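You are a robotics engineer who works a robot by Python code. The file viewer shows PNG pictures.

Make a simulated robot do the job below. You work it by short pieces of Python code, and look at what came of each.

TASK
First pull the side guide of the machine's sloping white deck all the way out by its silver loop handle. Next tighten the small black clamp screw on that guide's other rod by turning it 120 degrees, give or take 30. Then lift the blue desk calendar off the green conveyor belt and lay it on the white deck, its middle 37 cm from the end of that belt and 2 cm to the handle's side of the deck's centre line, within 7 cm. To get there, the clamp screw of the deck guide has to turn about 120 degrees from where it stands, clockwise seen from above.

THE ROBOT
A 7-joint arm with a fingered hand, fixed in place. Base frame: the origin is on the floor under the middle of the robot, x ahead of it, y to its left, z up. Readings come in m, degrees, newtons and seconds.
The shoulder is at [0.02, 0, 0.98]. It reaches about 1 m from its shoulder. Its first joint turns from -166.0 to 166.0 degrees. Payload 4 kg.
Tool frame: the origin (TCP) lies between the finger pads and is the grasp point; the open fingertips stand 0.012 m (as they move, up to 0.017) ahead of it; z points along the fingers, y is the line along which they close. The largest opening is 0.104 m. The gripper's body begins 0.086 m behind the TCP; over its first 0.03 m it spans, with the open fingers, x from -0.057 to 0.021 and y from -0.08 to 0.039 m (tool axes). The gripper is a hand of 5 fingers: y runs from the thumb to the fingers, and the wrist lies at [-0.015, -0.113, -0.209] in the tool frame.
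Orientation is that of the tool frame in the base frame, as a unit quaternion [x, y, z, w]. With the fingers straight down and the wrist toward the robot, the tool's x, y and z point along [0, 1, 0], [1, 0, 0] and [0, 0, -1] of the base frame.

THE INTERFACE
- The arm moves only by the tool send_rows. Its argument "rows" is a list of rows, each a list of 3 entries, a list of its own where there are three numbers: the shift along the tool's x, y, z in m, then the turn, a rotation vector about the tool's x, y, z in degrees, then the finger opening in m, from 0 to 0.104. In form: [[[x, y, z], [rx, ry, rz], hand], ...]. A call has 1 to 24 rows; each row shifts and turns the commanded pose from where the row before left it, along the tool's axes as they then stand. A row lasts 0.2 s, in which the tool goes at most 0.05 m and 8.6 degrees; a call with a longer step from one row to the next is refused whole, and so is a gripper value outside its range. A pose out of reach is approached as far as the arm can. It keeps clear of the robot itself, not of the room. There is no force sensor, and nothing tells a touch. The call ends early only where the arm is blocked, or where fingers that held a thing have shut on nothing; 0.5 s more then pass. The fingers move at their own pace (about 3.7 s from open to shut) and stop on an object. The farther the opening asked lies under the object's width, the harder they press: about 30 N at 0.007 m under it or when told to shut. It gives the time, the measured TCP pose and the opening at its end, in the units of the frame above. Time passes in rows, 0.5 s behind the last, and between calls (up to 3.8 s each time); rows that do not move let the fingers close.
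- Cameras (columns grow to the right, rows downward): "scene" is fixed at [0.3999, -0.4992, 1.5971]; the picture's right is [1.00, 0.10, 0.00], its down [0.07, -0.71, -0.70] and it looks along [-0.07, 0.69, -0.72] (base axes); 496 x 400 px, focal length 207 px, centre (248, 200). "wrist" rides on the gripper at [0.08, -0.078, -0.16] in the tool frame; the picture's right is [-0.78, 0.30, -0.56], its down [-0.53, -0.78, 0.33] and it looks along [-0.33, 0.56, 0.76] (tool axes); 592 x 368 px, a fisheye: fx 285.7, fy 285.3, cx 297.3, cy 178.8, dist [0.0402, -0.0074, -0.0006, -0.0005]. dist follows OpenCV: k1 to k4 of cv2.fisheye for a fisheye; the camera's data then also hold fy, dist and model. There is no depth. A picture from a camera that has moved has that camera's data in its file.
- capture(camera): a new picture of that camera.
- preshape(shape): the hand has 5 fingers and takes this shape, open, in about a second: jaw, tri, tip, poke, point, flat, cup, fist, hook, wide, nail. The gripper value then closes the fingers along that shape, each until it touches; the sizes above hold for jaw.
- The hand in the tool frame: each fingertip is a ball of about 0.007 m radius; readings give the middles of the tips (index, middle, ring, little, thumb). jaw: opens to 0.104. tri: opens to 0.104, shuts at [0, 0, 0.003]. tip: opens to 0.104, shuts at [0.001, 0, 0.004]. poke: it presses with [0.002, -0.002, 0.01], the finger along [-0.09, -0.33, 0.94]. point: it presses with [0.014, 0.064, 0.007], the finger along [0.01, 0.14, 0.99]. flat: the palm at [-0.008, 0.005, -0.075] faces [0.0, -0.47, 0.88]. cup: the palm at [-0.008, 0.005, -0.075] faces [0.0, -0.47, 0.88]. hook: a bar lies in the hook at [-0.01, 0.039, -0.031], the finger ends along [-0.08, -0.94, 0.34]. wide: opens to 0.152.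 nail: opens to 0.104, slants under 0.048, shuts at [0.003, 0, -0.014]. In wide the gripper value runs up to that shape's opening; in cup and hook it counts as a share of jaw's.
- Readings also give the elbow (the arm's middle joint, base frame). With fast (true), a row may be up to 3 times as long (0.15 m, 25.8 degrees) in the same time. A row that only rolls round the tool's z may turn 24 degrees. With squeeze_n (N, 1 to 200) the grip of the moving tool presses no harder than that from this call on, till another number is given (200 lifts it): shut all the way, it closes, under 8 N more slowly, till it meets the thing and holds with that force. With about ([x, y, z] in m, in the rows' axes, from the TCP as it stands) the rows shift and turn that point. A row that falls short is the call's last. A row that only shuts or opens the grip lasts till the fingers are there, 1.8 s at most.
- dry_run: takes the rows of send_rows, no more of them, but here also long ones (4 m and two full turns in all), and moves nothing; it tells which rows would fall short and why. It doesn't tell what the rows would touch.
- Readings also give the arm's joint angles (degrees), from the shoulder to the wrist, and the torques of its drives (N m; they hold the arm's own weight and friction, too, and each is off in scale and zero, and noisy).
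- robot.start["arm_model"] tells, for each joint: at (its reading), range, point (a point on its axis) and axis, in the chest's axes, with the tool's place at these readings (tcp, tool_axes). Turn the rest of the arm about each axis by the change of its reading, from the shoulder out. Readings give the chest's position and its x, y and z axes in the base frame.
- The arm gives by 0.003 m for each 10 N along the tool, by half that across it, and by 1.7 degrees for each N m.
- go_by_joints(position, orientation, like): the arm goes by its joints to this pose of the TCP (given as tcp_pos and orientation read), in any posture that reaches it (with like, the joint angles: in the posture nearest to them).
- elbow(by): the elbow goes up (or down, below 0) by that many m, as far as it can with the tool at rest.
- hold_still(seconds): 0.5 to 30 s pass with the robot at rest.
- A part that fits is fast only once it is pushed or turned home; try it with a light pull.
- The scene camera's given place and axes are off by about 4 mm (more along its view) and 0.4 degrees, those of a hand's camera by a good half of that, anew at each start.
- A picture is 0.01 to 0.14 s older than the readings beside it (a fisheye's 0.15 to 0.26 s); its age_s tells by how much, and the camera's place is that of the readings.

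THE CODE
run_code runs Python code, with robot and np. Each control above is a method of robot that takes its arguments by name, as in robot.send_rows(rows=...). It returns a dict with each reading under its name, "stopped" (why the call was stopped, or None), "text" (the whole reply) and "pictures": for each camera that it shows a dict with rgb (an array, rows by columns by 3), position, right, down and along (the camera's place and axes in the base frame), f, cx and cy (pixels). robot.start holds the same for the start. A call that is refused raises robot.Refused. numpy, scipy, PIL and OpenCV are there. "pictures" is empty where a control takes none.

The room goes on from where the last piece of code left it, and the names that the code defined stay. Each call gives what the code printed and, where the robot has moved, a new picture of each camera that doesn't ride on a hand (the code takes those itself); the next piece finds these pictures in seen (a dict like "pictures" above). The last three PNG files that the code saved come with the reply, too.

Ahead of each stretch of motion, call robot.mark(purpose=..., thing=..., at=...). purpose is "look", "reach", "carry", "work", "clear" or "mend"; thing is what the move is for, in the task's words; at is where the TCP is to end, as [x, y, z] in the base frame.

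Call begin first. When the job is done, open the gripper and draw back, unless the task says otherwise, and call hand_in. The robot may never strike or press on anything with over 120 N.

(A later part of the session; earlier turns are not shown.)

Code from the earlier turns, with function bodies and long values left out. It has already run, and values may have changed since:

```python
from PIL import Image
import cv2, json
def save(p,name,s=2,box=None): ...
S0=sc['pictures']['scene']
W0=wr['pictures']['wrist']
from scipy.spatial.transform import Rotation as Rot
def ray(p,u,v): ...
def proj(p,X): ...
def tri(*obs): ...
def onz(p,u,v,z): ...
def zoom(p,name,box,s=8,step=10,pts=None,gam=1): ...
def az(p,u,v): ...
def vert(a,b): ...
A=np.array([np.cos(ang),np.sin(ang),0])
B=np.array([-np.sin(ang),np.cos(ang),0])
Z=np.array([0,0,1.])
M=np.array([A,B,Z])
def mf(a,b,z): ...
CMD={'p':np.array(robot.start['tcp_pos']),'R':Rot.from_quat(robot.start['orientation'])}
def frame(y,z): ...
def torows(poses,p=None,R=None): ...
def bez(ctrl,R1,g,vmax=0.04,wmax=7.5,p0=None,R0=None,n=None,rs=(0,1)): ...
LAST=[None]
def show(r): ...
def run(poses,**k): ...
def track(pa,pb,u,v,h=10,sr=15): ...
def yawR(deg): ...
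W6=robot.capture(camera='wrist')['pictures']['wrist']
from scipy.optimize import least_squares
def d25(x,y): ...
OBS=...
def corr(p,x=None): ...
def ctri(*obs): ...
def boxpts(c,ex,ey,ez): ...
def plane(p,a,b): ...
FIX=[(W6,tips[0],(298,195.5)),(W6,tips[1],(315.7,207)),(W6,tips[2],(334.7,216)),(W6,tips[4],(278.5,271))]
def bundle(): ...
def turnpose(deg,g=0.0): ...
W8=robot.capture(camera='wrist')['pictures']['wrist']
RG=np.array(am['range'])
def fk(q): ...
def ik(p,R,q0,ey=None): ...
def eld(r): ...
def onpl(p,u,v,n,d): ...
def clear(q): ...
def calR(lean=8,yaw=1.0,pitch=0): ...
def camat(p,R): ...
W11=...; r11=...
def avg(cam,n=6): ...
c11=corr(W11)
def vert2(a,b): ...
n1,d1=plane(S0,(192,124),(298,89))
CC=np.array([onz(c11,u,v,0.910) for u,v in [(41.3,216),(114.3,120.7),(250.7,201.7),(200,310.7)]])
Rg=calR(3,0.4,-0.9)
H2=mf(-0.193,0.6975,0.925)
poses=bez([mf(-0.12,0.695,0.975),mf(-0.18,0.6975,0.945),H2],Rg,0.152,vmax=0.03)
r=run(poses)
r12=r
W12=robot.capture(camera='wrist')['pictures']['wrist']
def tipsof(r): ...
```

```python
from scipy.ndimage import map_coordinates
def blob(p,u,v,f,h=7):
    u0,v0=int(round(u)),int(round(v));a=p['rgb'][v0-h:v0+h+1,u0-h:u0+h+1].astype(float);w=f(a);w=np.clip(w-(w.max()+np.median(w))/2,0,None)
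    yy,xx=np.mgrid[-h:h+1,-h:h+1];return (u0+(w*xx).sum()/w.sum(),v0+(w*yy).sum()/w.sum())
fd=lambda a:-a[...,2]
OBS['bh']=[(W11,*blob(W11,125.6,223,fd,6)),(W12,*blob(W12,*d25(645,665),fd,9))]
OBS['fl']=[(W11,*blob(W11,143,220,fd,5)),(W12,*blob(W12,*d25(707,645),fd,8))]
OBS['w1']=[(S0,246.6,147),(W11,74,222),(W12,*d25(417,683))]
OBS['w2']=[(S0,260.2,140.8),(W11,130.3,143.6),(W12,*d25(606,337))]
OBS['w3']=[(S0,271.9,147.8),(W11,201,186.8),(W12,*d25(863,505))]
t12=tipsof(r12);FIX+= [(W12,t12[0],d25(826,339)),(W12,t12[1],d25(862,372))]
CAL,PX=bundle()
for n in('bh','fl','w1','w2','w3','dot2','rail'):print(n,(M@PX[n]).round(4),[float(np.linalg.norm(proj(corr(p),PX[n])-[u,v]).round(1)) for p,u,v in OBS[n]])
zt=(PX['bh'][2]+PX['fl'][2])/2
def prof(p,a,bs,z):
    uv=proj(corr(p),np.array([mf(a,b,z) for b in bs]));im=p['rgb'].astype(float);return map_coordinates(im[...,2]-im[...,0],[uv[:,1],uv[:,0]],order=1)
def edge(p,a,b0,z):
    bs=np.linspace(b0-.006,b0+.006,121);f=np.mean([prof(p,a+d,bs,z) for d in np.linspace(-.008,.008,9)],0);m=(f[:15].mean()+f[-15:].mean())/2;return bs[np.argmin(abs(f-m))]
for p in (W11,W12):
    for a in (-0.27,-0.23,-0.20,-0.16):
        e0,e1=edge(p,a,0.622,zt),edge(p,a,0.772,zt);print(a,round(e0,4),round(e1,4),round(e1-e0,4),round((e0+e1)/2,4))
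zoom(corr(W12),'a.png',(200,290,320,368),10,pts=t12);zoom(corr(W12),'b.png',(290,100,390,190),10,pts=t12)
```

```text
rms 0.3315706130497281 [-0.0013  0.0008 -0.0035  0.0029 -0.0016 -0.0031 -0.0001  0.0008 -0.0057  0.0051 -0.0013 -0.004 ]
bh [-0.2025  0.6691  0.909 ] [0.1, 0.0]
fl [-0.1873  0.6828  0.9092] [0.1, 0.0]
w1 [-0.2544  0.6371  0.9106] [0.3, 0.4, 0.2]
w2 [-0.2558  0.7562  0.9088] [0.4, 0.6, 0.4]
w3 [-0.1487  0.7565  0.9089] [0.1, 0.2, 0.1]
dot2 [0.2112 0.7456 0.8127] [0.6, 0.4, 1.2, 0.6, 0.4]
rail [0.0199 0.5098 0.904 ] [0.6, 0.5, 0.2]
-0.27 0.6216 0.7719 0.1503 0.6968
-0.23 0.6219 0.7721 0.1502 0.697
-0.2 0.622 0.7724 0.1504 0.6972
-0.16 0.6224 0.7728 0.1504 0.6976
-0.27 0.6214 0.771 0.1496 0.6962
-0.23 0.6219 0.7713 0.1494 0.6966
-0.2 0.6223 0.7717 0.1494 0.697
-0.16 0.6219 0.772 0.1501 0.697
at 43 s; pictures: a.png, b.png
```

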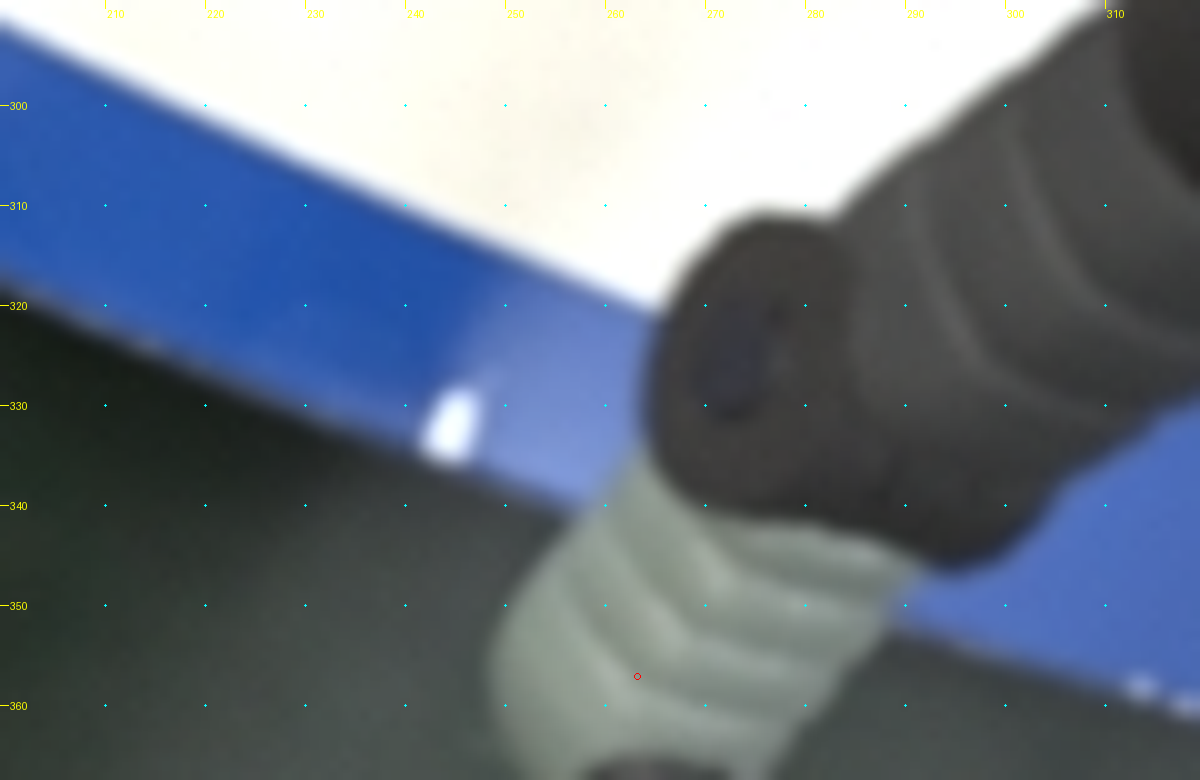

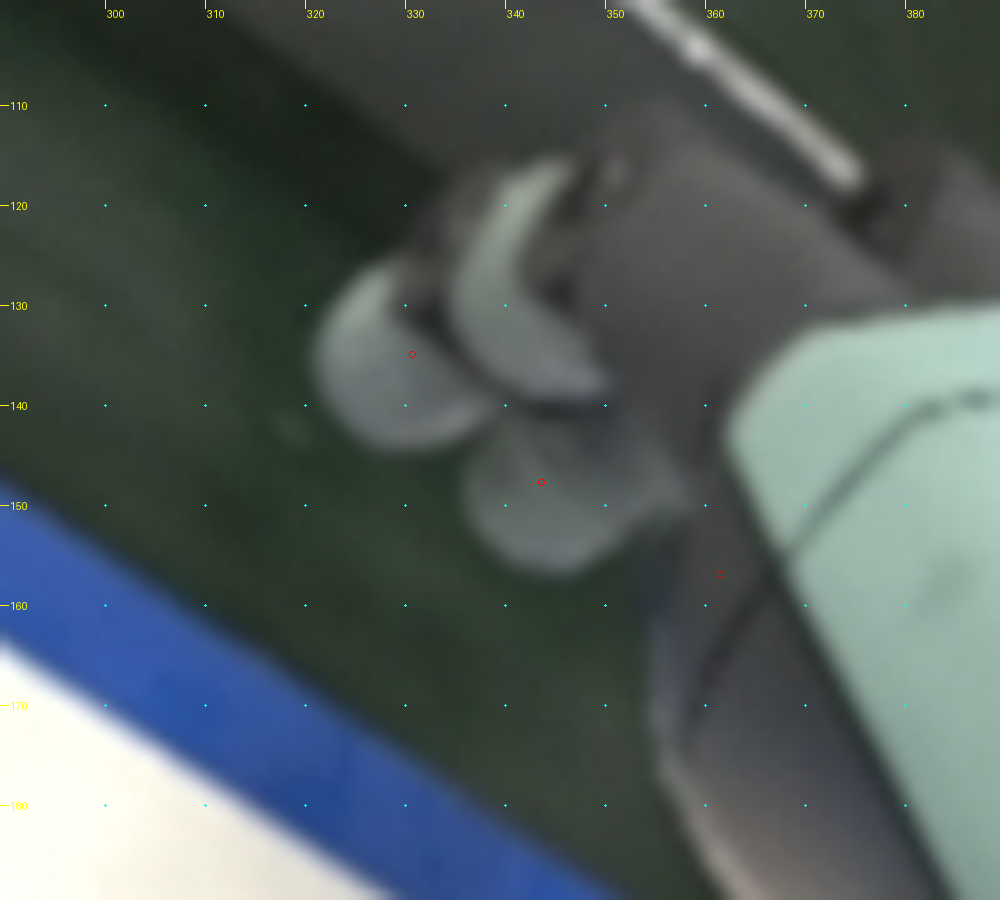

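```python
G=mf(-0.1945,0.6978,0.892)
r=run([(mf(-0.1935,0.6977,0.918),Rg,0.152),(mf(-0.194,0.6978,0.909),Rg,0.152),(G+Z*.010,Rg,0.152),(G+Z*.006,Rg,0.152),(G+Z*.003,Rg,0.152),(G,Rg,0.152)],squeeze_n=10)
print(r['elbow'],r['fingertips']);print((tipsof(r)@M.T).round(4))
W13=robot.capture(camera='wrist')['pictures']['wrist']
CC=np.array([mf(*c) for c in [(-0.2935,0.6214,zt),(-0.2945,0.771,zt),(-0.085,0.7725,zt),(-0.084,0.623,zt)]])
zoom(corr(W13),'a.png',(80,60,420,368),4,step=50,pts=np.r_[CC,tipsof(r),[PX['bh'],PX['fl']]])
```

```text
t 44.5 stop None abz [-0.1964  0.699   0.8941] err [-0.0019  0.0012  0.0021] rerr [-0.5  0.2  0.2] gap 0.1518 tq [-0.23, -19.31, 2.33, -6.45, -0.23, -0.41, -0.07]
[0.194, 0.1943, 1.2551] [[0.0059, 0.0813, -0.0158], [-0.0112, 0.0828, -0.0123], [-0.0281, 0.0832, -0.0168], [-0.0461, 0.0775, -0.0379], [-0.0002, -0.0847, -0.0163]]
[[-0.2022  0.7801  0.9108]
 [-0.1853  0.7818  0.9064]
 [-0.1682  0.7823  0.91  ]
 [-0.149   0.7767  0.93  ]
 [-0.1945  0.6142  0.9097]]
at 44 s; pictures: scene, a.png
```

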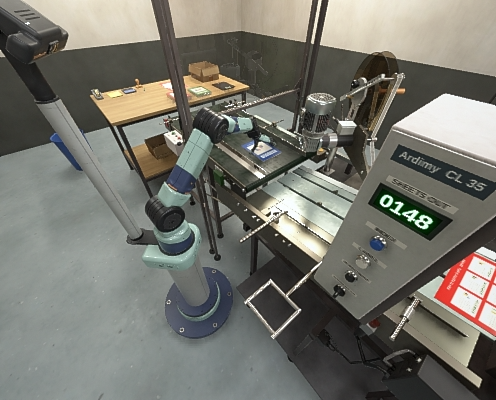

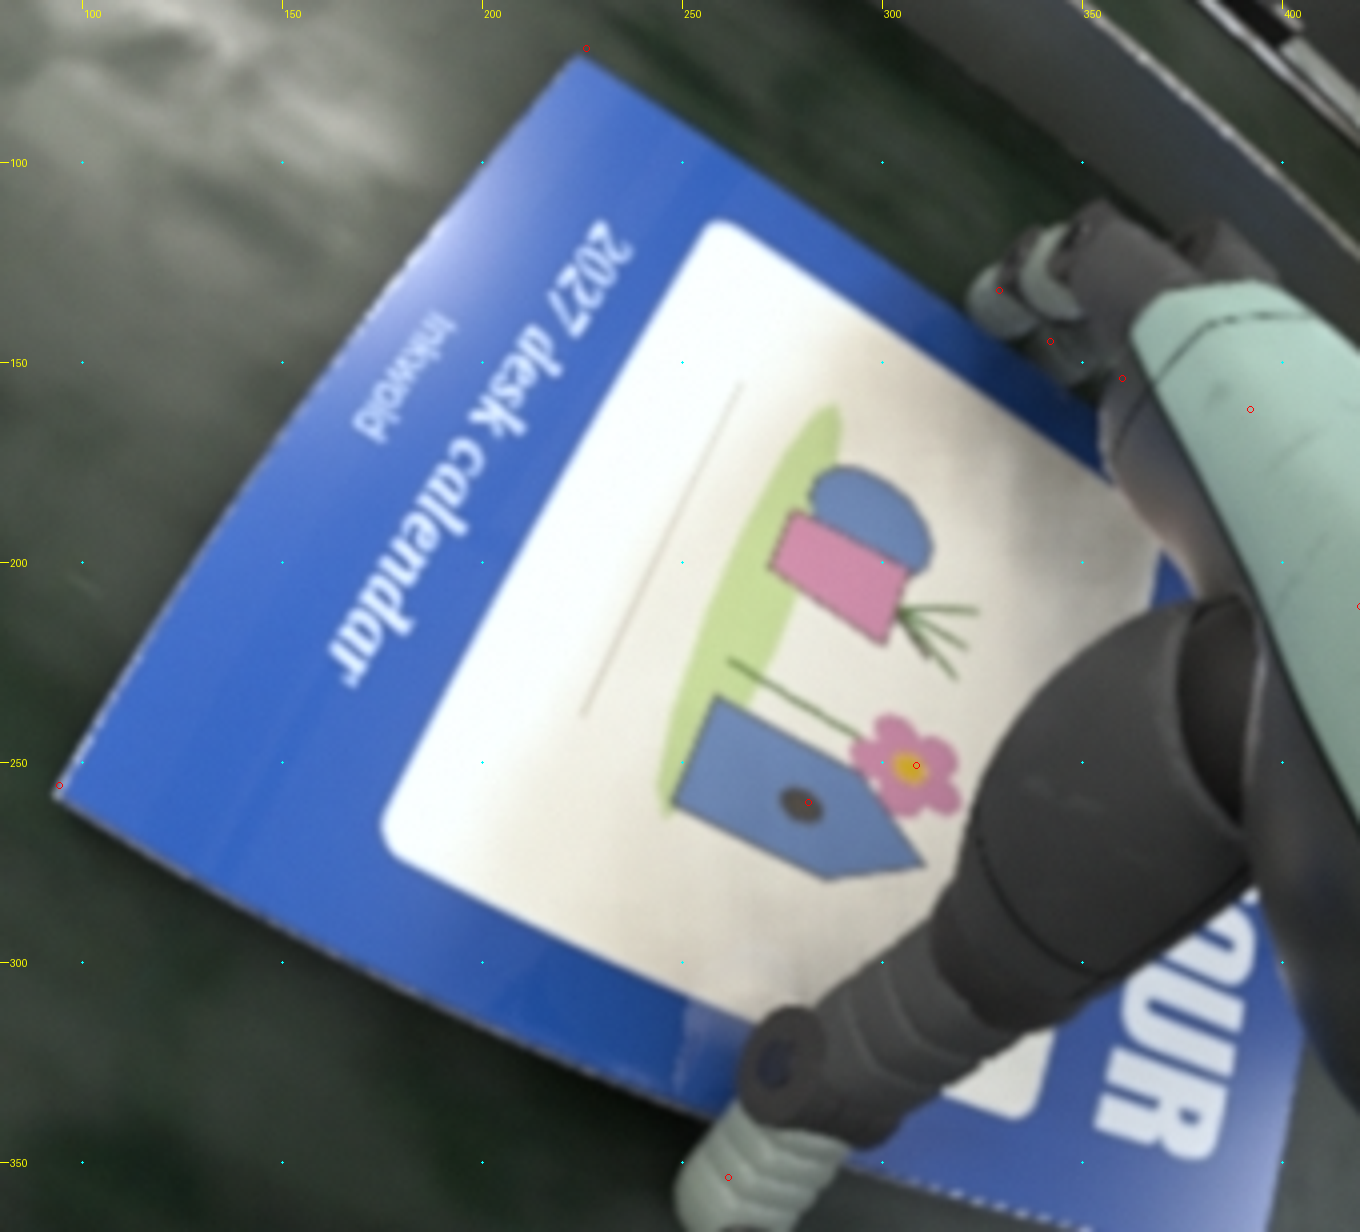

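```python
Rm=Rot.from_quat(r['orientation']);p0=np.array(r['tcp_pos']);xx=Rm.apply([1,0,0])
for uv in [(263,357),(279,327),(320,295)]: print(Rm.inv().apply(onpl(corr(W13),*uv,xx,xx@p0)-p0).round(4))
Rg2=calR(3,0.4,-1.1);G2=G-Z*0.0015
r=run([(G2,Rg2,0.152),(G2,Rg2,0.138),(G2,Rg2,0.138)],squeeze_n=10)
print(r['fingertips']);print((tipsof(r)@M.T).round(4))
W14=robot.capture(camera='wrist')['pictures']['wrist']
zoom(corr(W14),'a.png',(80,60,420,368),4,step=50,pts=np.r_[CC,tipsof(r),[PX['bh'],PX['fl']]])
```

```text
[-0.     -0.086  -0.0192]
[ 0.     -0.0678 -0.0246]
[-0.     -0.0493 -0.0513]
t 45.7 stop None abz [-0.1948  0.6984  0.8951] err [-0.0003  0.0006  0.0046] rerr [-0.6 -0.1 -0.1] gap 0.1499 tq [0.63, -16.11, 1.33, -4.37, -0.17, 0.2, -0.1]
[[0.0058, 0.081, -0.0133], [-0.0113, 0.081, -0.0117], [-0.0268, 0.0812, -0.0149], [-0.0439, 0.0709, -0.0315], [0.0007, -0.0842, -0.0146]]
[[-0.2002  0.7792  0.9094]
 [-0.1832  0.7793  0.9069]
 [-0.1675  0.7795  0.9093]
 [-0.1495  0.7692  0.9249]
 [-0.1944  0.614   0.909 ]]
at 46 s; pictures: scene, a.png
```

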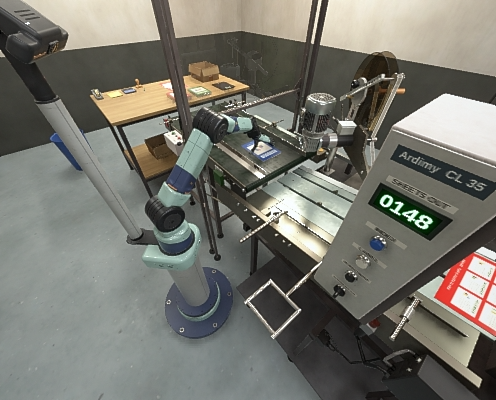

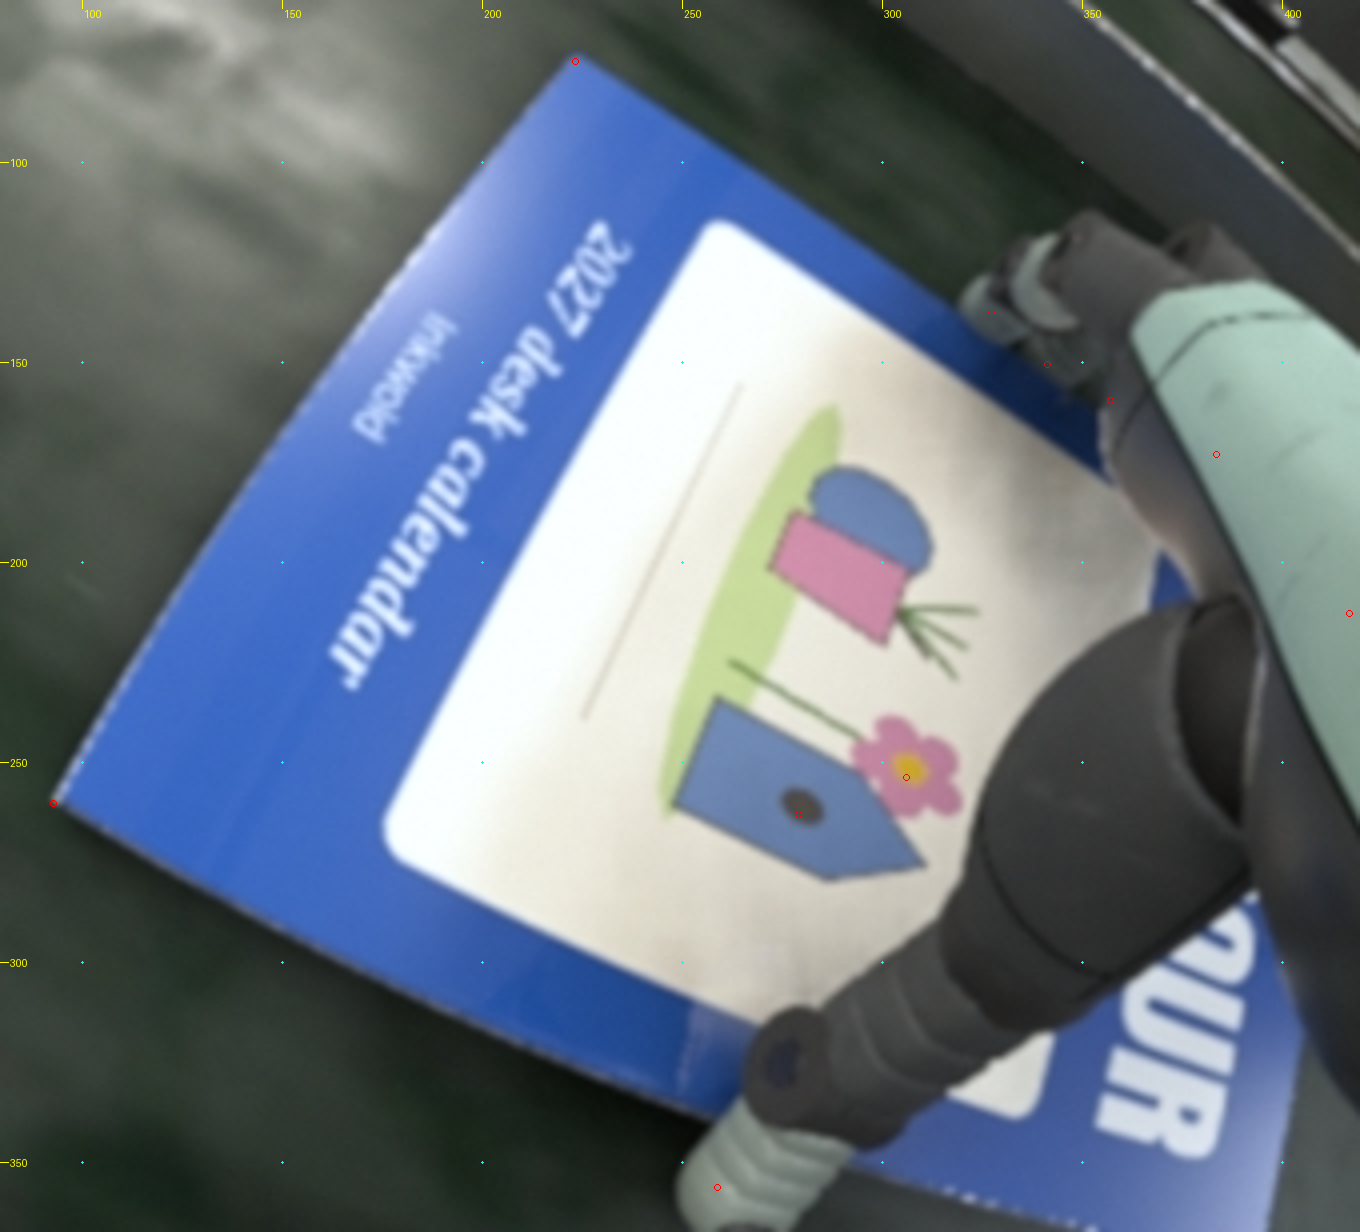

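```python
robot.mark(purpose='carry',thing='blue desk calendar',at=mf(0.42,0.69,0.83).tolist())
r=run([(G2+Z*d,Rg2,0.138) for d in (0.003,0.006,0.009,0.012,0.015)])
print(r['fingertips']);print((tipsof(r)@M.T).round(4))
W15=robot.capture(camera='wrist')['pictures']['wrist']
for uv in [(280,261),(306,251),(260,117),(177,268),(96,257),(224,76),(385,335)]: print(uv,(track(W14,W15,*uv)-uv).round(1))
zoom(corr(W15),'a.png',(80,60,420,368),4,step=50,pts=np.r_[CC,tipsof(r),[PX['bh'],PX['fl']]])
```

```text
t 47.3 stop None abz [-0.1942  0.6981  0.9046] err [ 0.0003  0.0003 -0.0009] rerr [-0.2 -0.  -0.2] gap 0.1453 tq [0.92, -22.45, 2.47, -8.32, -0.41, -0.72, -0.01]
[[0.0063, 0.0758, -0.0098], [-0.0115, 0.0782, -0.0095], [-0.0268, 0.0812, -0.0149], [-0.0431, 0.0701, -0.0301], [-0.0002, -0.0788, -0.0114]]
[[-0.2002  0.7737  0.9159]
 [-0.1824  0.7762  0.9147]
 [-0.1669  0.7791  0.9193]
 [-0.1498  0.7679  0.9335]
 [-0.1932  0.6191  0.9148]]
(280, 261) [-7.8  3.9]
(306, 251) [-8.3  4.6]
(260, 117) [-6.   8.3]
(177, 268) [-3.5  3.1]
(96, 257) [0.9 3.6]
(224, 76) [-4.7  9.2]
(385, 335) [-9.8  1.8]
at 47 s; pictures: scene, a.png
```

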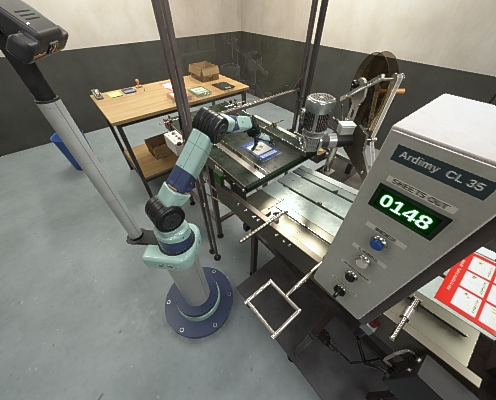

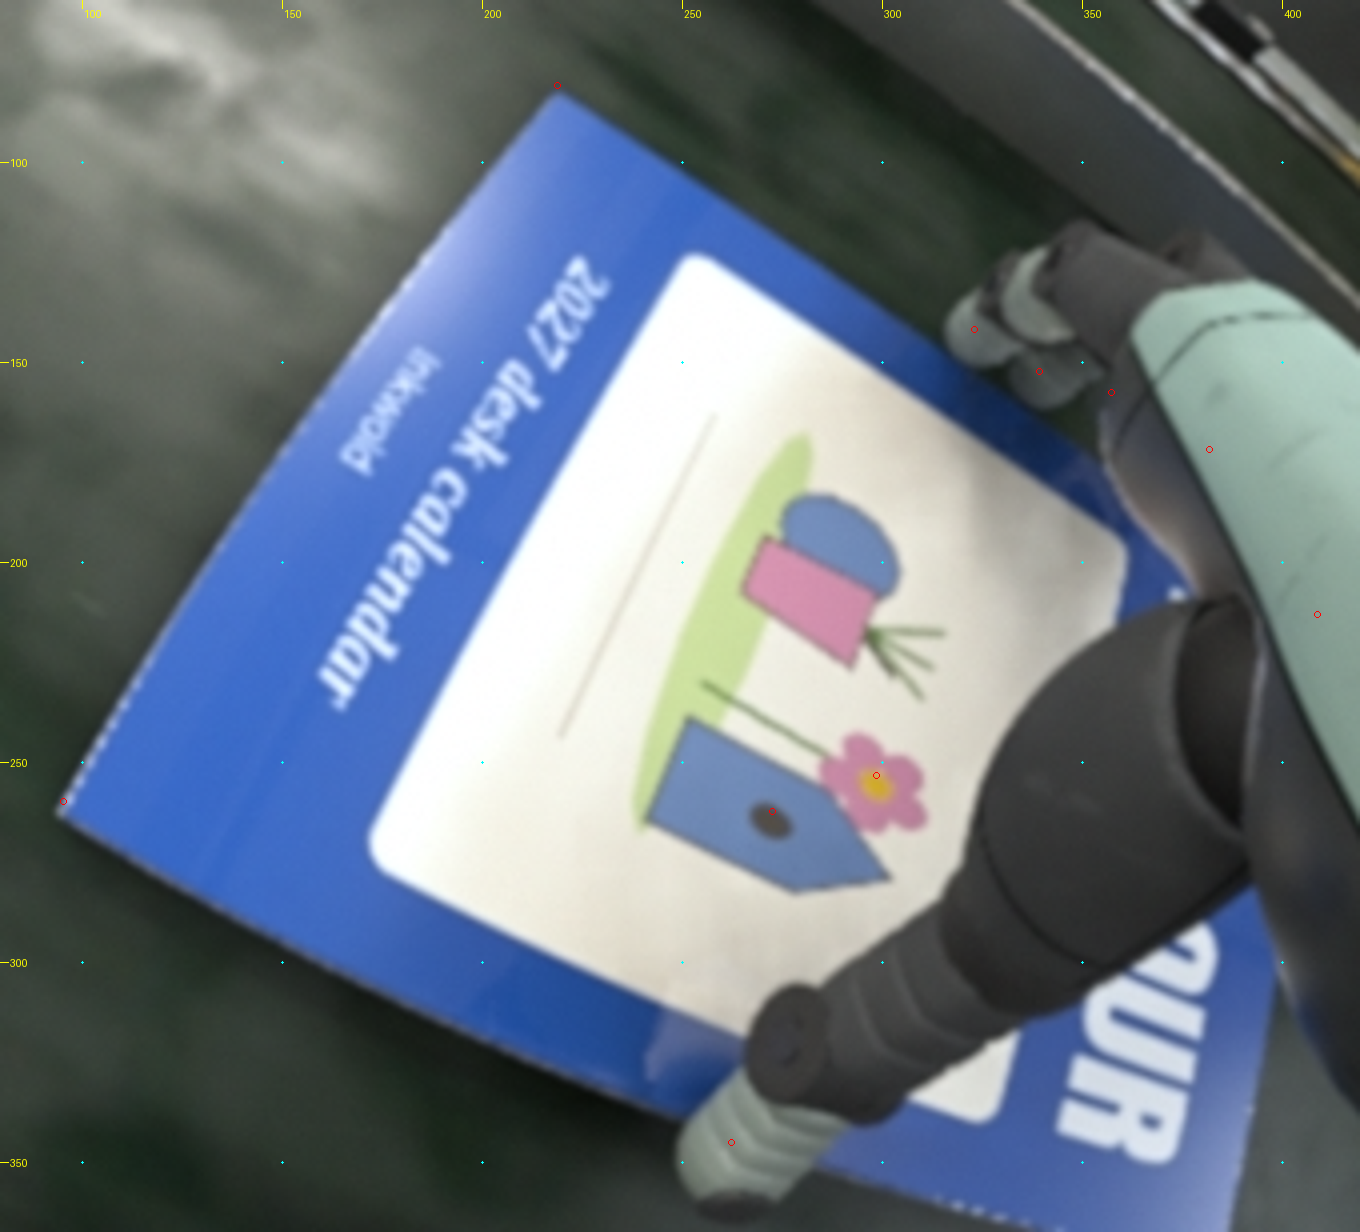

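```python
D0=mf(-0.1945,0.6978,0.9005)
robot.mark(purpose='mend',thing='blue desk calendar',at=(D0+A*0.168).tolist())
r=run([(D0+Z*.002,Rg2,0.138),(D0,Rg2,0.138),(D0+A*.004,Rg2,0.138),(D0+A*.012,Rg2,0.138),(D0+A*.021,Rg2,0.138),(D0+A*.028,Rg2,0.138)])
print(r['fingertips']);print((tipsof(r)@M.T).round(4))
W16=robot.capture(camera='wrist')['pictures']['wrist']
def findbh(p,guess,h=40):
    u0,v0=np.round(guess).astype(int);a=cv2.GaussianBlur(p['rgb'].astype(np.float32),(0,0),2)[v0-h:v0+h+1,u0-h:u0+h+1]
    f=a[...,0]+a[...,1]-2.4*a[...,2]-abs(a[...,0]-a[...,1]-40);j,i=np.unravel_index(np.argmax(f),f.shape);return blob(p,u0-h+i,v0-h+j,fd,8)
uv=findbh(W16,(295,250));print(uv,(M@(onz(corr(W16),*uv,zt)-PX['fl'])).round(4))
zoom(corr(W16),'a.png',(0,0,592,368),2.5,step=50,pts=np.r_[CC,[PX['bh'],PX['fl']]])
```

```text
t 49.5 stop None abz [-0.1696  0.6987  0.9057] err [-0.0031  0.0009  0.0052] rerr [-0.2  0.2 -0.3] gap 0.1366 tq [3.42, -16.33, -0.73, -3.24, -0.79, 0.83, -0.52]
[[0.0062, 0.0745, -0.0061], [-0.0102, 0.0767, -0.0064], [-0.0265, 0.0788, -0.013], [-0.0424, 0.0656, -0.0247], [0.0052, -0.077, -0.0085]]
[[-0.1755  0.7731  0.9133]
 [-0.1591  0.7753  0.9127]
 [-0.1425  0.7774  0.9184]
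 [-0.1259  0.764   0.929 ]
 [-0.1742  0.6216  0.9133]]
(np.float64(264.74271645465734), np.float64(241.7168649979483)) [ 0.0013 -0.0024 -0.0001]
at 50 s; pictures: scene, a.png
```

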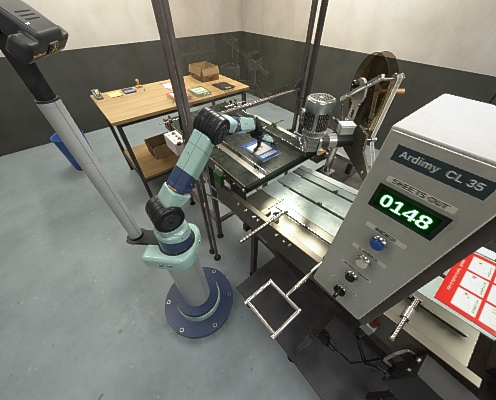

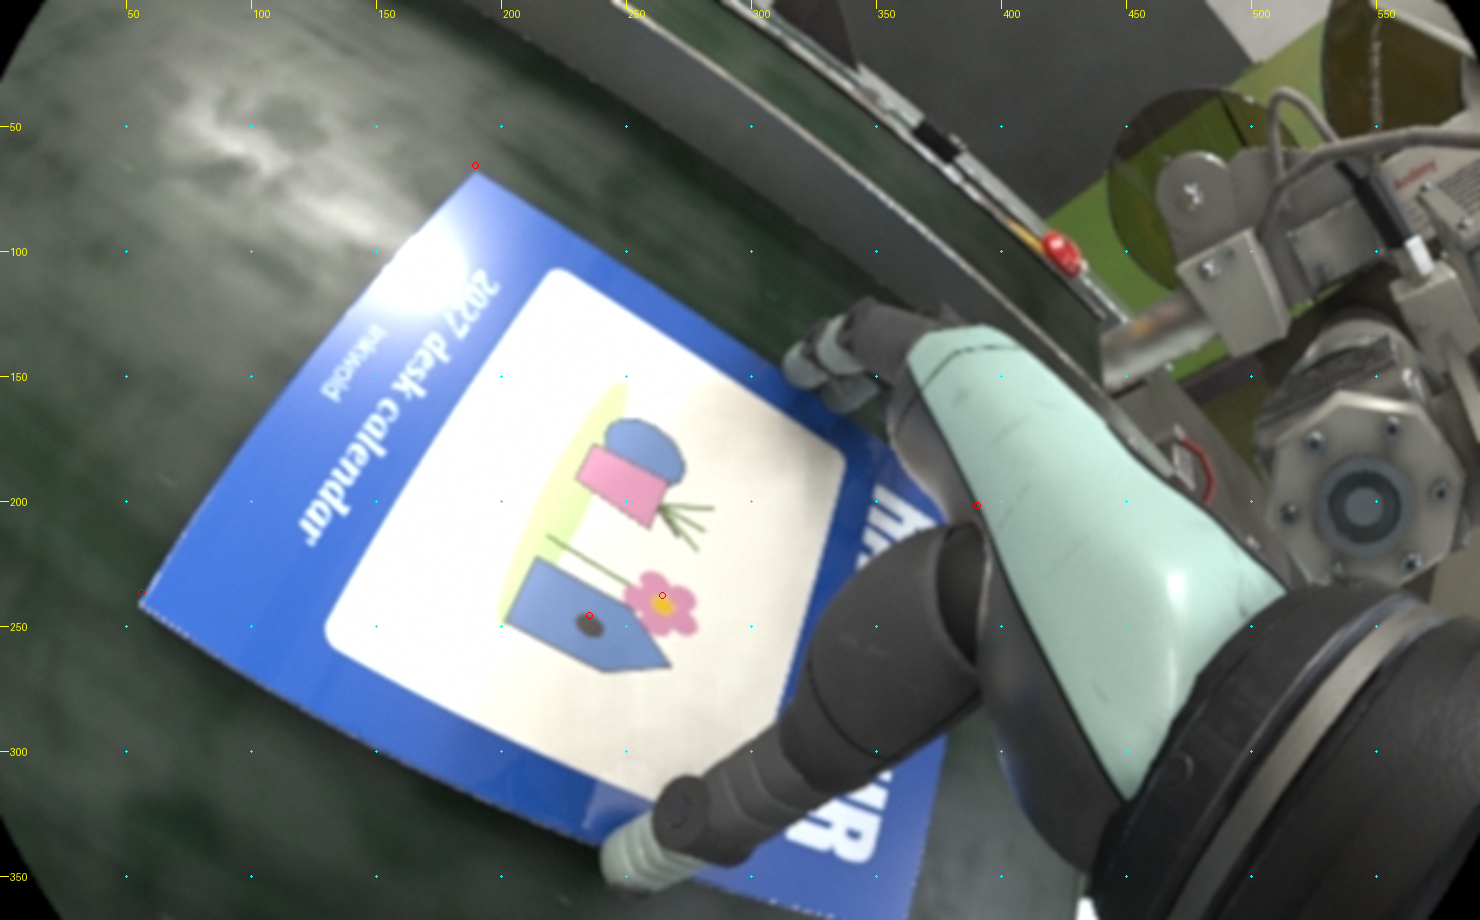

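```python
def ik3(p,R,q0,j3):
    def f(q):
        pp,RR,_,_=fk(q);return list((pp-p)*1000)+list((RR*R.inv()).as_rotvec(degrees=True)*3)+list((q-q0)*0.002)+[(q[2]-j3)*0.3]
    o=least_squares(f,np.clip(q0,RG[:,0]+.1,RG[:,1]-.1),bounds=(RG[:,0],RG[:,1]));return o.x,np.linalg.norm(o.fun[:6])
def check(poses,q=None,every=1):
    q=np.array(LAST[0]['joint angles']) if q is None else q;j3=q[2]
    for i,(p,R,g) in enumerate(poses):
        q,e=ik3(p,R,q,j3)
        if i%every==0 or i==len(poses)-1: print((M@p).round(3),q.round(0),'e',round(e,1),'wr',(M@fk(q)[2][5]).round(3),'cam',(M@(p+R.apply([.08,-.078,-.16]))).round(3),'post',clear(q).round(2))
    return q
Rk=frame(-A-0.007*B,-Z)*Rot.from_rotvec([np.radians(25),0,0]);Rk=Rot.from_rotvec(-A*np.radians(5))*Rk
print((M@Rk.as_matrix()).round(2))
tp=np.array([[0.006,0.0415,0.0037],[-0.011,0.0425,0.004],[-0.028,0.043,0],[-0.043,0.045,-0.014],[0,-0.043,0.0027]])
print((Rk.apply(tp)@M.T).round(4))
Rk=frame(-A-0.007*B,-Z)*Rot.from_rotvec([np.radians(-25),0,0]);print((M@Rk.as_matrix()).round(2),(Rk.apply(tp)@M.T).round(4),M@Rk.apply([-0.015,-0.113,-0.209]))
```

```text
[[ 0.01 -0.91  0.42]
 [-1.   -0.04 -0.08]
 [ 0.09 -0.42 -0.9 ]]
[[-0.036  -0.008  -0.0203]
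 [-0.0369  0.0088 -0.0224]
 [-0.0392  0.026  -0.0205]
 [-0.047   0.042  -0.01  ]
 [ 0.0401  0.0017  0.0156]]
[[ 0.01 -0.91 -0.42]
 [-1.   -0.01 -0.  ]
 [ 0.    0.42 -0.91]] [[-0.0391 -0.0063  0.0142]
 [-0.0403  0.0107  0.0143]
 [-0.0392  0.0277  0.0182]
 [-0.0352  0.0428  0.0317]
 [ 0.0378  0.0003 -0.0206]] [0.19063033 0.01633478 0.14166246]
at 50 s; pictures: none, as the robot has not moved
```

```python
Rk=Rot.from_rotvec(-A*np.radians(5))*frame(-A-0.007*B,-Z)*Rot.from_rotvec([np.radians(9),0,0])
tp=np.array([[0.006,0.059,0.003],[-0.011,0.059,0.004],[-0.028,0.06,0],[-0.043,0.057,-0.019],[0,-0.06,0.002]])
print((Rk.apply(tp)@M.T).round(4))
K0=mf(-0.312,0.695,0.9075)-Rk.apply(tp[1]);print(M@K0)
poses=bez([CMD['p']+Z*0.06,mf(-0.21,0.69,0.965),K0+Z*0.022],Rk,0.104,vmax=0.02,rs=(0.1,1))
q=check(poses+[(K0,Rk,.1),(K0+A*.09,Rk,.1),(K0+A*.18,Rk,.1)])
print([round(float((p+R.apply(tp))[:,2].min()),3) for p,R,_ in poses])
print(robot.dry_run(rows=torows(poses+[(K0,Rk,.1),(K0+A*.18,Rk,.1)]))['text'])
```

```text
[[-0.0578 -0.0074 -0.0116]
 [-0.0577  0.0094 -0.0141]
 [-0.0595  0.0267 -0.0118]
 [-0.0596  0.0433  0.0061]
 [ 0.0596  0.0011  0.0073]]
[-0.25427654  0.68559286  0.92155375]
[-0.167  0.698  0.905] [-44.  42.  25.  75. -44.  33.  45.] e 0.0 wr [-0.14  0.58  1.11] cam [-0.238  0.616  1.067] post 0.2
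[-0.167  0.698  0.913] [-44.  42.  25.  75. -43.  34.  44.] e 0.0 wr [-0.141  0.58   1.119] cam [-0.238  0.616  1.075] post 0.2
[-0.169  0.697  0.923] [-44.  41.  25.  74. -36.  34.  34.] e 0.0 wr [-0.135  0.584  1.13 ] cam [-0.234  0.612  1.086] post 0.2
[-0.172  0.697  0.932] [-43.  41.  25.  72. -27.  35.  19.] e 0.0 wr [-0.126  0.591  1.141] cam [-0.228  0.606  1.095] post 0.21
[-0.176  0.696  0.939] [-43.  42.  25.  70. -19.  36.   5.] e 0.0 wr [-0.119  0.6    1.15 ] cam [-0.222  0.601  1.103] post 0.21
[-0.181  0.695  0.945] [-42.  43.  25.  67. -12.  39.  -7.] e 0.0 wr [-0.115  0.609  1.157] cam [-0.216  0.597  1.11 ] post 0.22
[-0.187  0.694  0.949] [-43.  44.  25.  64.  -6.  43. -17.] e 0.0 wr [-0.113  0.62   1.163] cam [-0.211  0.595  1.115] post 0.22
[-0.194  0.693  0.953] [-43.  45.  25.  60.  -2.  48. -27.] e 0.0 wr [-0.113  0.631  1.168] cam [-0.207  0.594  1.12 ] post 0.22
[-0.201  0.692  0.954] [-44.  47.  25.  56.   1.  53. -34.] e 0.0 wr [-0.115  0.644  1.172] cam [-0.203  0.594  1.123] post 0.22
[-0.209  0.691  0.955] [-45.  50.  25.  52.   3.  58. -41.] e 0.0 wr [-0.12   0.656  1.174] cam [-0.201  0.595  1.125] post 0.22
[-0.217  0.69   0.955] [-46.  52.  25.  47.   4.  64. -48.] e 0.0 wr [-0.126  0.669  1.174] cam [-0.199  0.598  1.126] post 0.22
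[-0.226  0.689  0.954] [-48.  55.  25.  41.   5.  70. -53.] e 0.0 wr [-0.135  0.682  1.174] cam [-0.198  0.602  1.126] post 0.21
[-0.235  0.688  0.951] [-50.  59.  25.  35.   5.  76. -59.] e 0.0 wr [-0.147  0.695  1.172] cam [-0.198  0.607  1.125] post 0.2
[-0.244  0.687  0.948] [-53.  63.  25.  27.   5.  83. -64.] e 0.0 wr [-0.16   0.708  1.17 ] cam [-0.199  0.613  1.123] post 0.19
[-0.251  0.686  0.945] [-55.  67.  25.  19.   5.  90. -67.] e 0.0 wr [-0.17   0.717  1.167] cam [-0.201  0.619  1.121] post 0.18
[-0.254  0.686  0.944] [-56.  69.  25.  14.   4.  93. -68.] e 0.0 wr [-0.175  0.72   1.166] cam [-0.202  0.621  1.12 ] post 0.17
[-0.254  0.686  0.922] [-55.  69.  25.  19.   4.  89. -69.] e 0.0 wr [-0.175  0.72   1.144] cam [-0.202  0.621  1.098] post 0.18
[-0.164  0.686  0.922] [-46.  63.  25.  31.   6.  86. -76.] e 0.0 wr [-0.085  0.72   1.144] cam [-0.112  0.621  1.098] post 0.23
[-0.074  0.686  0.922] [-38.  61.  25.  35.   6.  88. -83.] e 0.0 wr [0.005 0.72  1.144] cam [-0.022  0.621  1.098] post 0.26
[0.901, 0.909, 0.919, 0.927, 0.934, 0.939, 0.942, 0.944, 0.945, 0.945, 0.944, 0.942, 0.939, 0.935, 0.931, 0.929]
every row is in reach
fingertips at the last pose, as now bent (base frame): [[0.38, 0.582, 0.917], [0.39, 0.594, 0.915], [0.4, 0.61, 0.919], [0.42, 0.613, 0.932], [0.488, 0.479, 0.943]]
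at 50 s; pictures: scene
```

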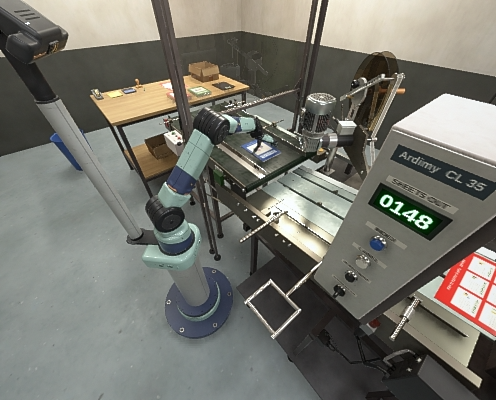

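```python
Rk=Rot.from_rotvec(-A*np.radians(4))*frame(-A-0.007*B,-Z)*Rot.from_rotvec([np.radians(7.5),0,0])
tp=np.array([[0.006,0.0745,-0.007],[-0.011,0.075,-0.005],[-0.028,0.076,-0.01],[-0.043,0.067,-0.026],[0,-0.076,-0.008]])
K0=mf(-0.311,0.695,0.9075)-Rk.apply(tp[1]);print(M@K0,(Rk.apply(tp)@M.T).round(4))
robot.mark(purpose='reach',thing='blue desk calendar',at=K0.tolist())
poses=bez([CMD['p']+Z*0.05-A*.003,mf(-0.20,0.69,0.95),K0+Z*0.02],Rk,0.138,vmax=0.02,rs=(0.12,1))
check(poses,every=99)
r=run(poses);print(r['elbow'],r['joint angles'],r['fingertips']);print((tipsof(r)@M.T).round(4))
W17=robot.capture(camera='wrist')['pictures']['wrist']
zoom(corr(W17),'a.png',(0,0,592,368),2.5,step=50,pts=np.r_[CC,[PX['bh'],PX['fl']],tipsof(r)[:3]-Z*.02])
```

```text
[-0.23591384  0.68488793  0.91305114] [[-0.0747 -0.0067 -0.0023]
 [-0.0751  0.0101 -0.0056]
 [-0.0768  0.0274 -0.0019]
 [-0.0701  0.0436  0.014 ]
 [ 0.0743  0.0018  0.0178]]
[-0.167  0.698  0.904] [-44.  42.  25.  75. -44.  33.  45.] e 0.0 wr [-0.14  0.58  1.11] cam [-0.238  0.616  1.066] post 0.2
[-0.236  0.685  0.933] [-52.  65.  25.  26.   6.  86. -72.] e 0.0 wr [-0.151  0.716  1.154] cam [-0.179  0.617  1.107] post 0.19
t 53.3 stop None abz [-0.2367  0.6859  0.9329] err [-0.0008  0.001  -0.0002] rerr [0.  0.  0.1] gap 0.1381 tq [0.14, -27.68, 4.35, -4.52, 0.84, -0.13, -0.03]
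[0.2704, 0.259, 1.1067] [-46.1, 70.7, 64.5, 25.0, -30.7, 88.3, -63.7] [[0.0065, 0.0754, -0.0075], [-0.011, 0.0758, -0.0071], [-0.0265, 0.0766, -0.0101], [-0.0444, 0.0721, -0.0308], [0.0003, -0.0771, -0.0072]]
[[-0.3124  0.6786  0.931 ]
 [-0.3129  0.696   0.9294]
 [-0.3142  0.7117  0.9312]
 [-0.3126  0.731   0.951 ]
 [-0.1612  0.6875  0.95  ]]
at 53 s; pictures: scene, a.png
```

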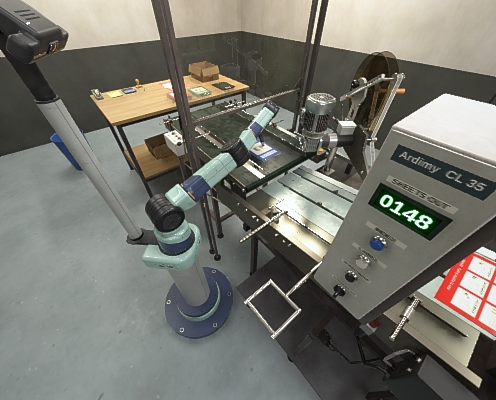

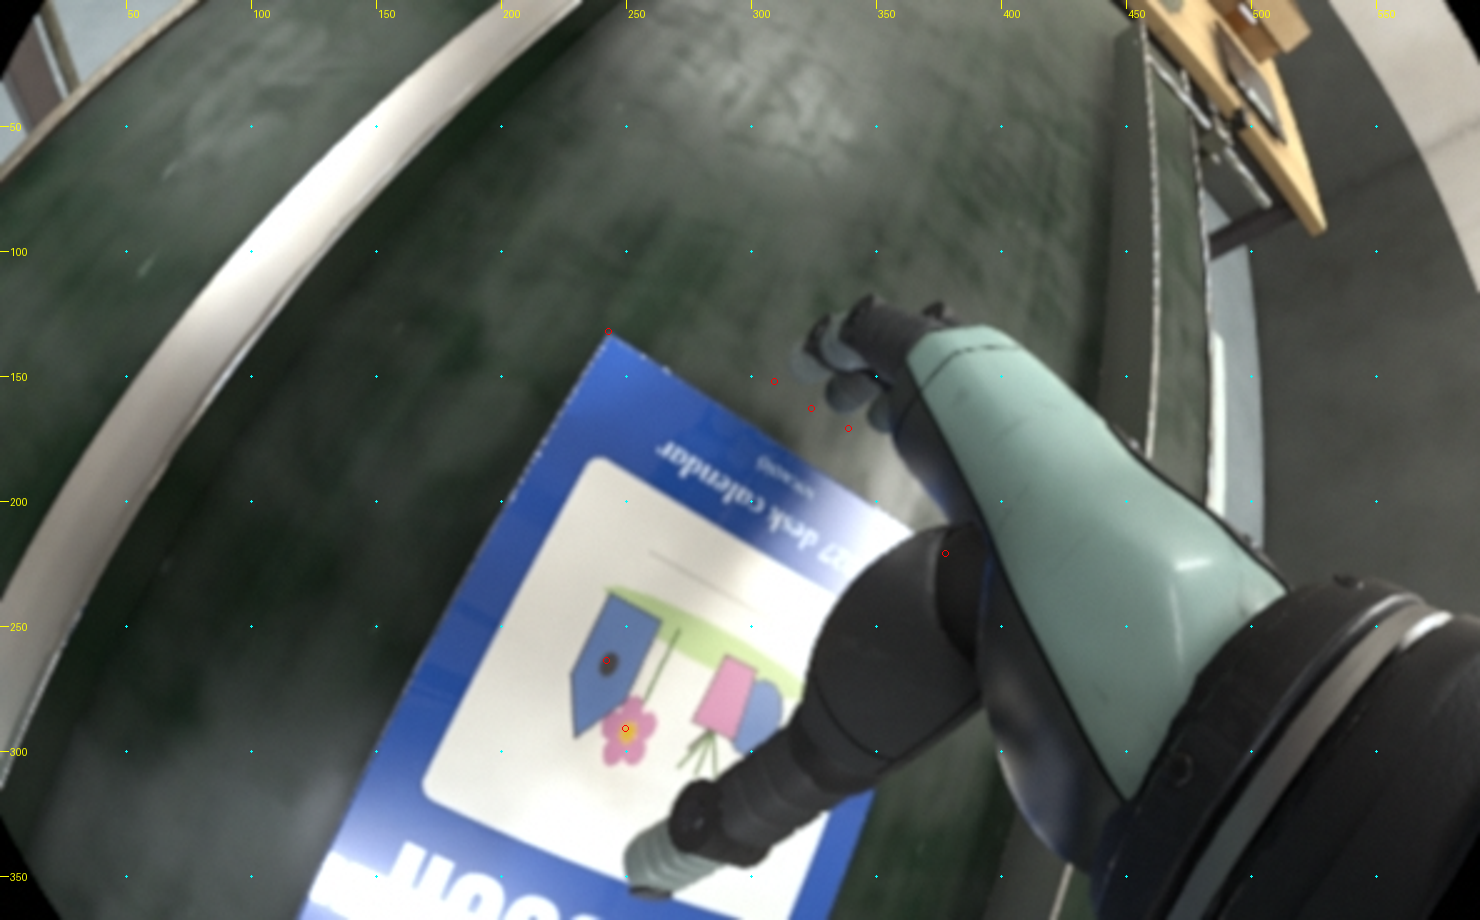

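```python
K1=K0-Z*0.003+A*0.004+B*0.0005
robot.mark(purpose='work',thing='blue desk calendar',at=(K1+A*0.175).tolist())
r=run(bez([K1],Rk,0.138,vmax=0.008));print((tipsof(r)@M.T).round(4))
r=run(bez([K1+A*0.045],Rk,0.138,vmax=0.009));print((tipsof(r)@M.T).round(4),r['elbow'])
W18=robot.capture(camera='wrist')['pictures']['wrist']
uv=findbh(W18,(255,280));print(uv,(M@(onz(corr(W18),*uv,zt)-PX['fl'])).round(4))
zoom(corr(W18),'a.png',(0,0,592,368),2.5,step=50,pts=np.r_[CC,[PX['bh'],PX['fl']]]+A*.036)
```

```text
t 54.7 stop None abz [-0.2338  0.6861  0.9124] err [-0.0019  0.0008  0.0023] rerr [-0.2  0.1  0.1] gap 0.1383 tq [0.37, -26.18, 4.14, -3.52, 0.5, -0.3, -0.02]
[[-0.3095  0.6788  0.9107]
 [-0.31    0.6962  0.909 ]
 [-0.3113  0.7119  0.9107]
 [-0.3097  0.7313  0.9304]
 [-0.1583  0.6878  0.9294]]
t 56.6 stop None abz [-0.188   0.6857  0.9112] err [-0.0011  0.0003  0.0011] rerr [-0.1  0.3  0.2] gap 0.1384 tq [2.1, -25.85, 3.64, -3.86, -0.13, 0.08, -0.05]
[[-0.2645  0.6782  0.9102]
 [-0.2657  0.6962  0.9082]
 [-0.2664  0.7116  0.9104]
 [-0.2639  0.7306  0.9296]
 [-0.1124  0.6875  0.9279]] [0.3014, 0.2208, 1.1096]
(np.float64(270.3290734824281), np.float64(279.71725239616615)) [ 0.0377  0.0046 -0.0001]
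at 57 s; pictures: scene, a.png
```

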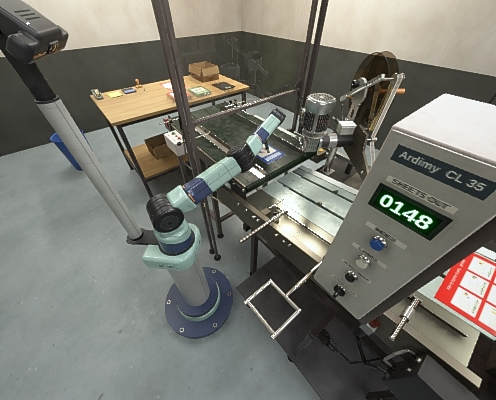

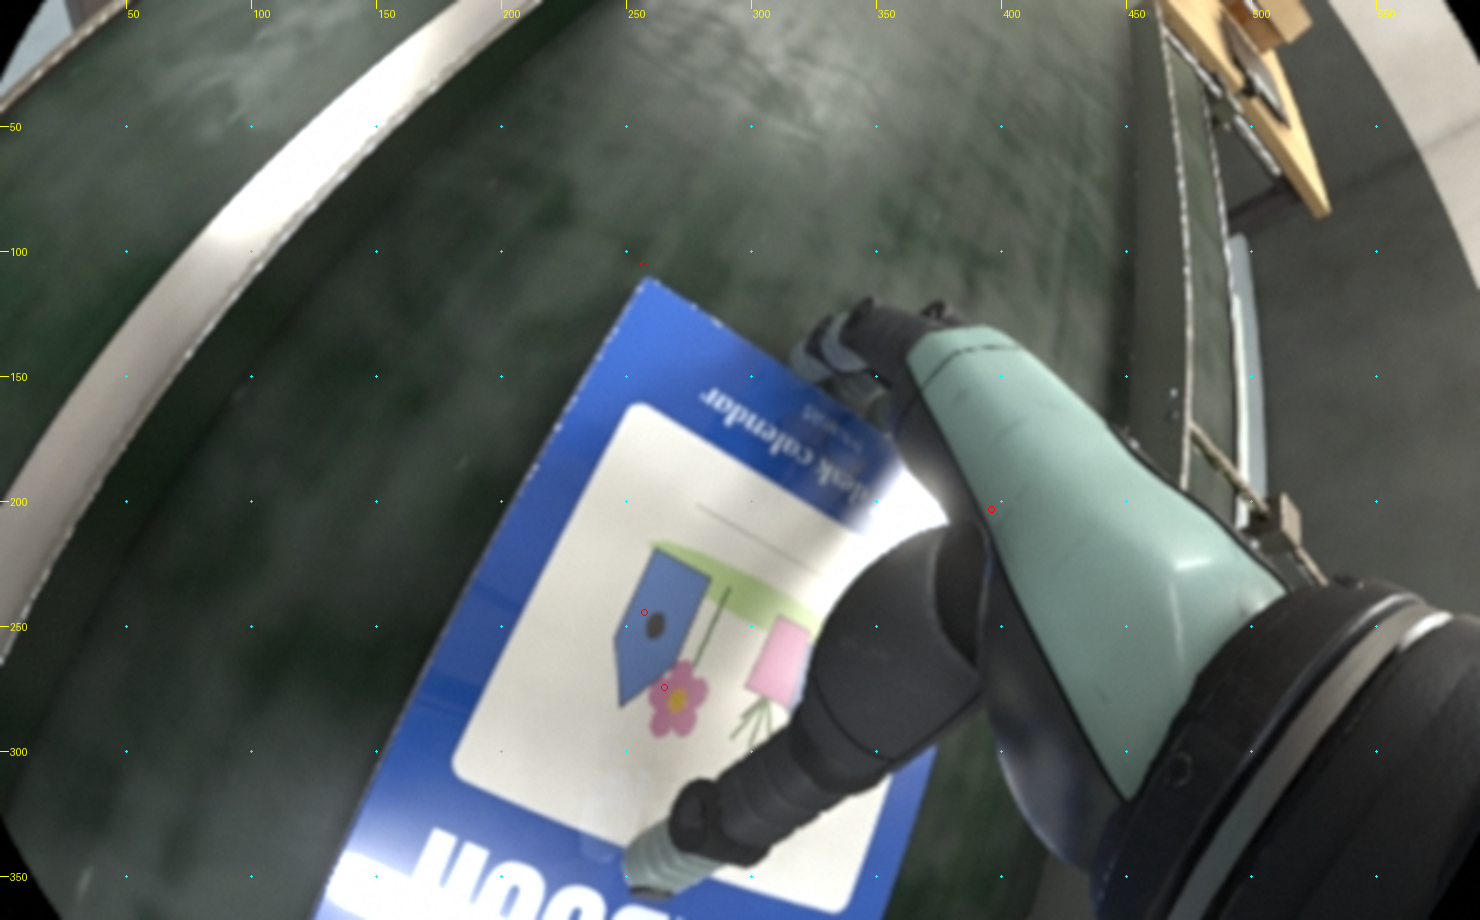

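```python
Rk2=Rot.from_rotvec(Z*np.radians(-2.5))*Rk;K2=CMD['p']+A*0.132-B*0.008+Z*0.0003
r=run(bez([K2],Rk2,0.138,vmax=0.014));print((tipsof(r)@M.T).round(4),r['elbow'],r['joint angles'])
W19=robot.capture(camera='wrist')['pictures']['wrist']
def findhole(p,guess,h=25):
    u0,v0=np.round(guess).astype(int);a=cv2.GaussianBlur(p['rgb'].astype(np.float32),(0,0),2)[v0-h:v0+h+1,u0-h:u0+h+1]
    j,i=np.unravel_index(np.argmin(a[...,2]),a.shape[:2]);return blob(p,u0-h+i,v0-h+j,fd,8)
fl=onz(corr(W19),*findbh(W19,(268,280),25),zt);bh=onz(corr(W19),*findhole(W19,(261,250),20),zt)
v0=PX['fl']-PX['bh'];v1=fl-bh;dy=np.arctan2(v1[1],v1[0])-np.arctan2(v0[1],v0[0]);print(np.degrees(dy),M@(fl-PX['fl']))
CC2=fl+Rot.from_rotvec(Z*dy).apply(CC-PX['fl']);print((CC2@M.T).round(4))
zoom(corr(W19),'a.png',(0,0,592,368),2.5,step=50,pts=CC2)
# finger outline in the tool frame, from earlier pictures
def tool(uv,x):
    c=corr(W0);R0=Rot.from_quat(robot.start['orientation']);p0=np.array(robot.start['tcp_pos']);xx=R0.apply([1,0,0]);return R0.inv().apply(onpl(c,*uv,xx,xx@p0+x)-p0).round(4)
ims=[Image.fromarray((255*(p['rgb']/255.)**.6).astype(np.uint8)).crop((265,105,385,245)).resize((600,700),Image.BICUBIC) for p in (W8,W6,W0,W12)]
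o=Image.new('RGB',(1200,1400));[o.paste(im,((i%2)*600,(i//2)*700)) for i,im in enumerate(ims)];o.save('b.png')
```

```text
t 59.5 stop None abz [-0.0553  0.6775  0.9128] err [-0.0004  0.0001  0.0024] rerr [ 0.3  0.2 -0.1] gap 0.1385 tq [1.35, -25.83, 4.41, -4.64, 0.02, 0.18, 0.01]
[[-0.131   0.6746  0.9119]
 [-0.1311  0.6909  0.9094]
 [-0.1318  0.709   0.9119]
 [-0.1289  0.726   0.9313]
 [ 0.019   0.6762  0.9305]] [0.3416, 0.1392, 1.1251] [-22.9, 67.7, 66.2, 43.3, -28.8, 84.8, -70.7]
3.296991652570946 [ 0.17145448  0.00216243 -0.00008896]
[[-0.1183  0.6176  0.909 ]
 [-0.1279  0.7669  0.909 ]
 [ 0.0811  0.7804  0.909 ]
 [ 0.0907  0.6312  0.909 ]]
at 60 s; pictures: scene, a.png, b.png
```

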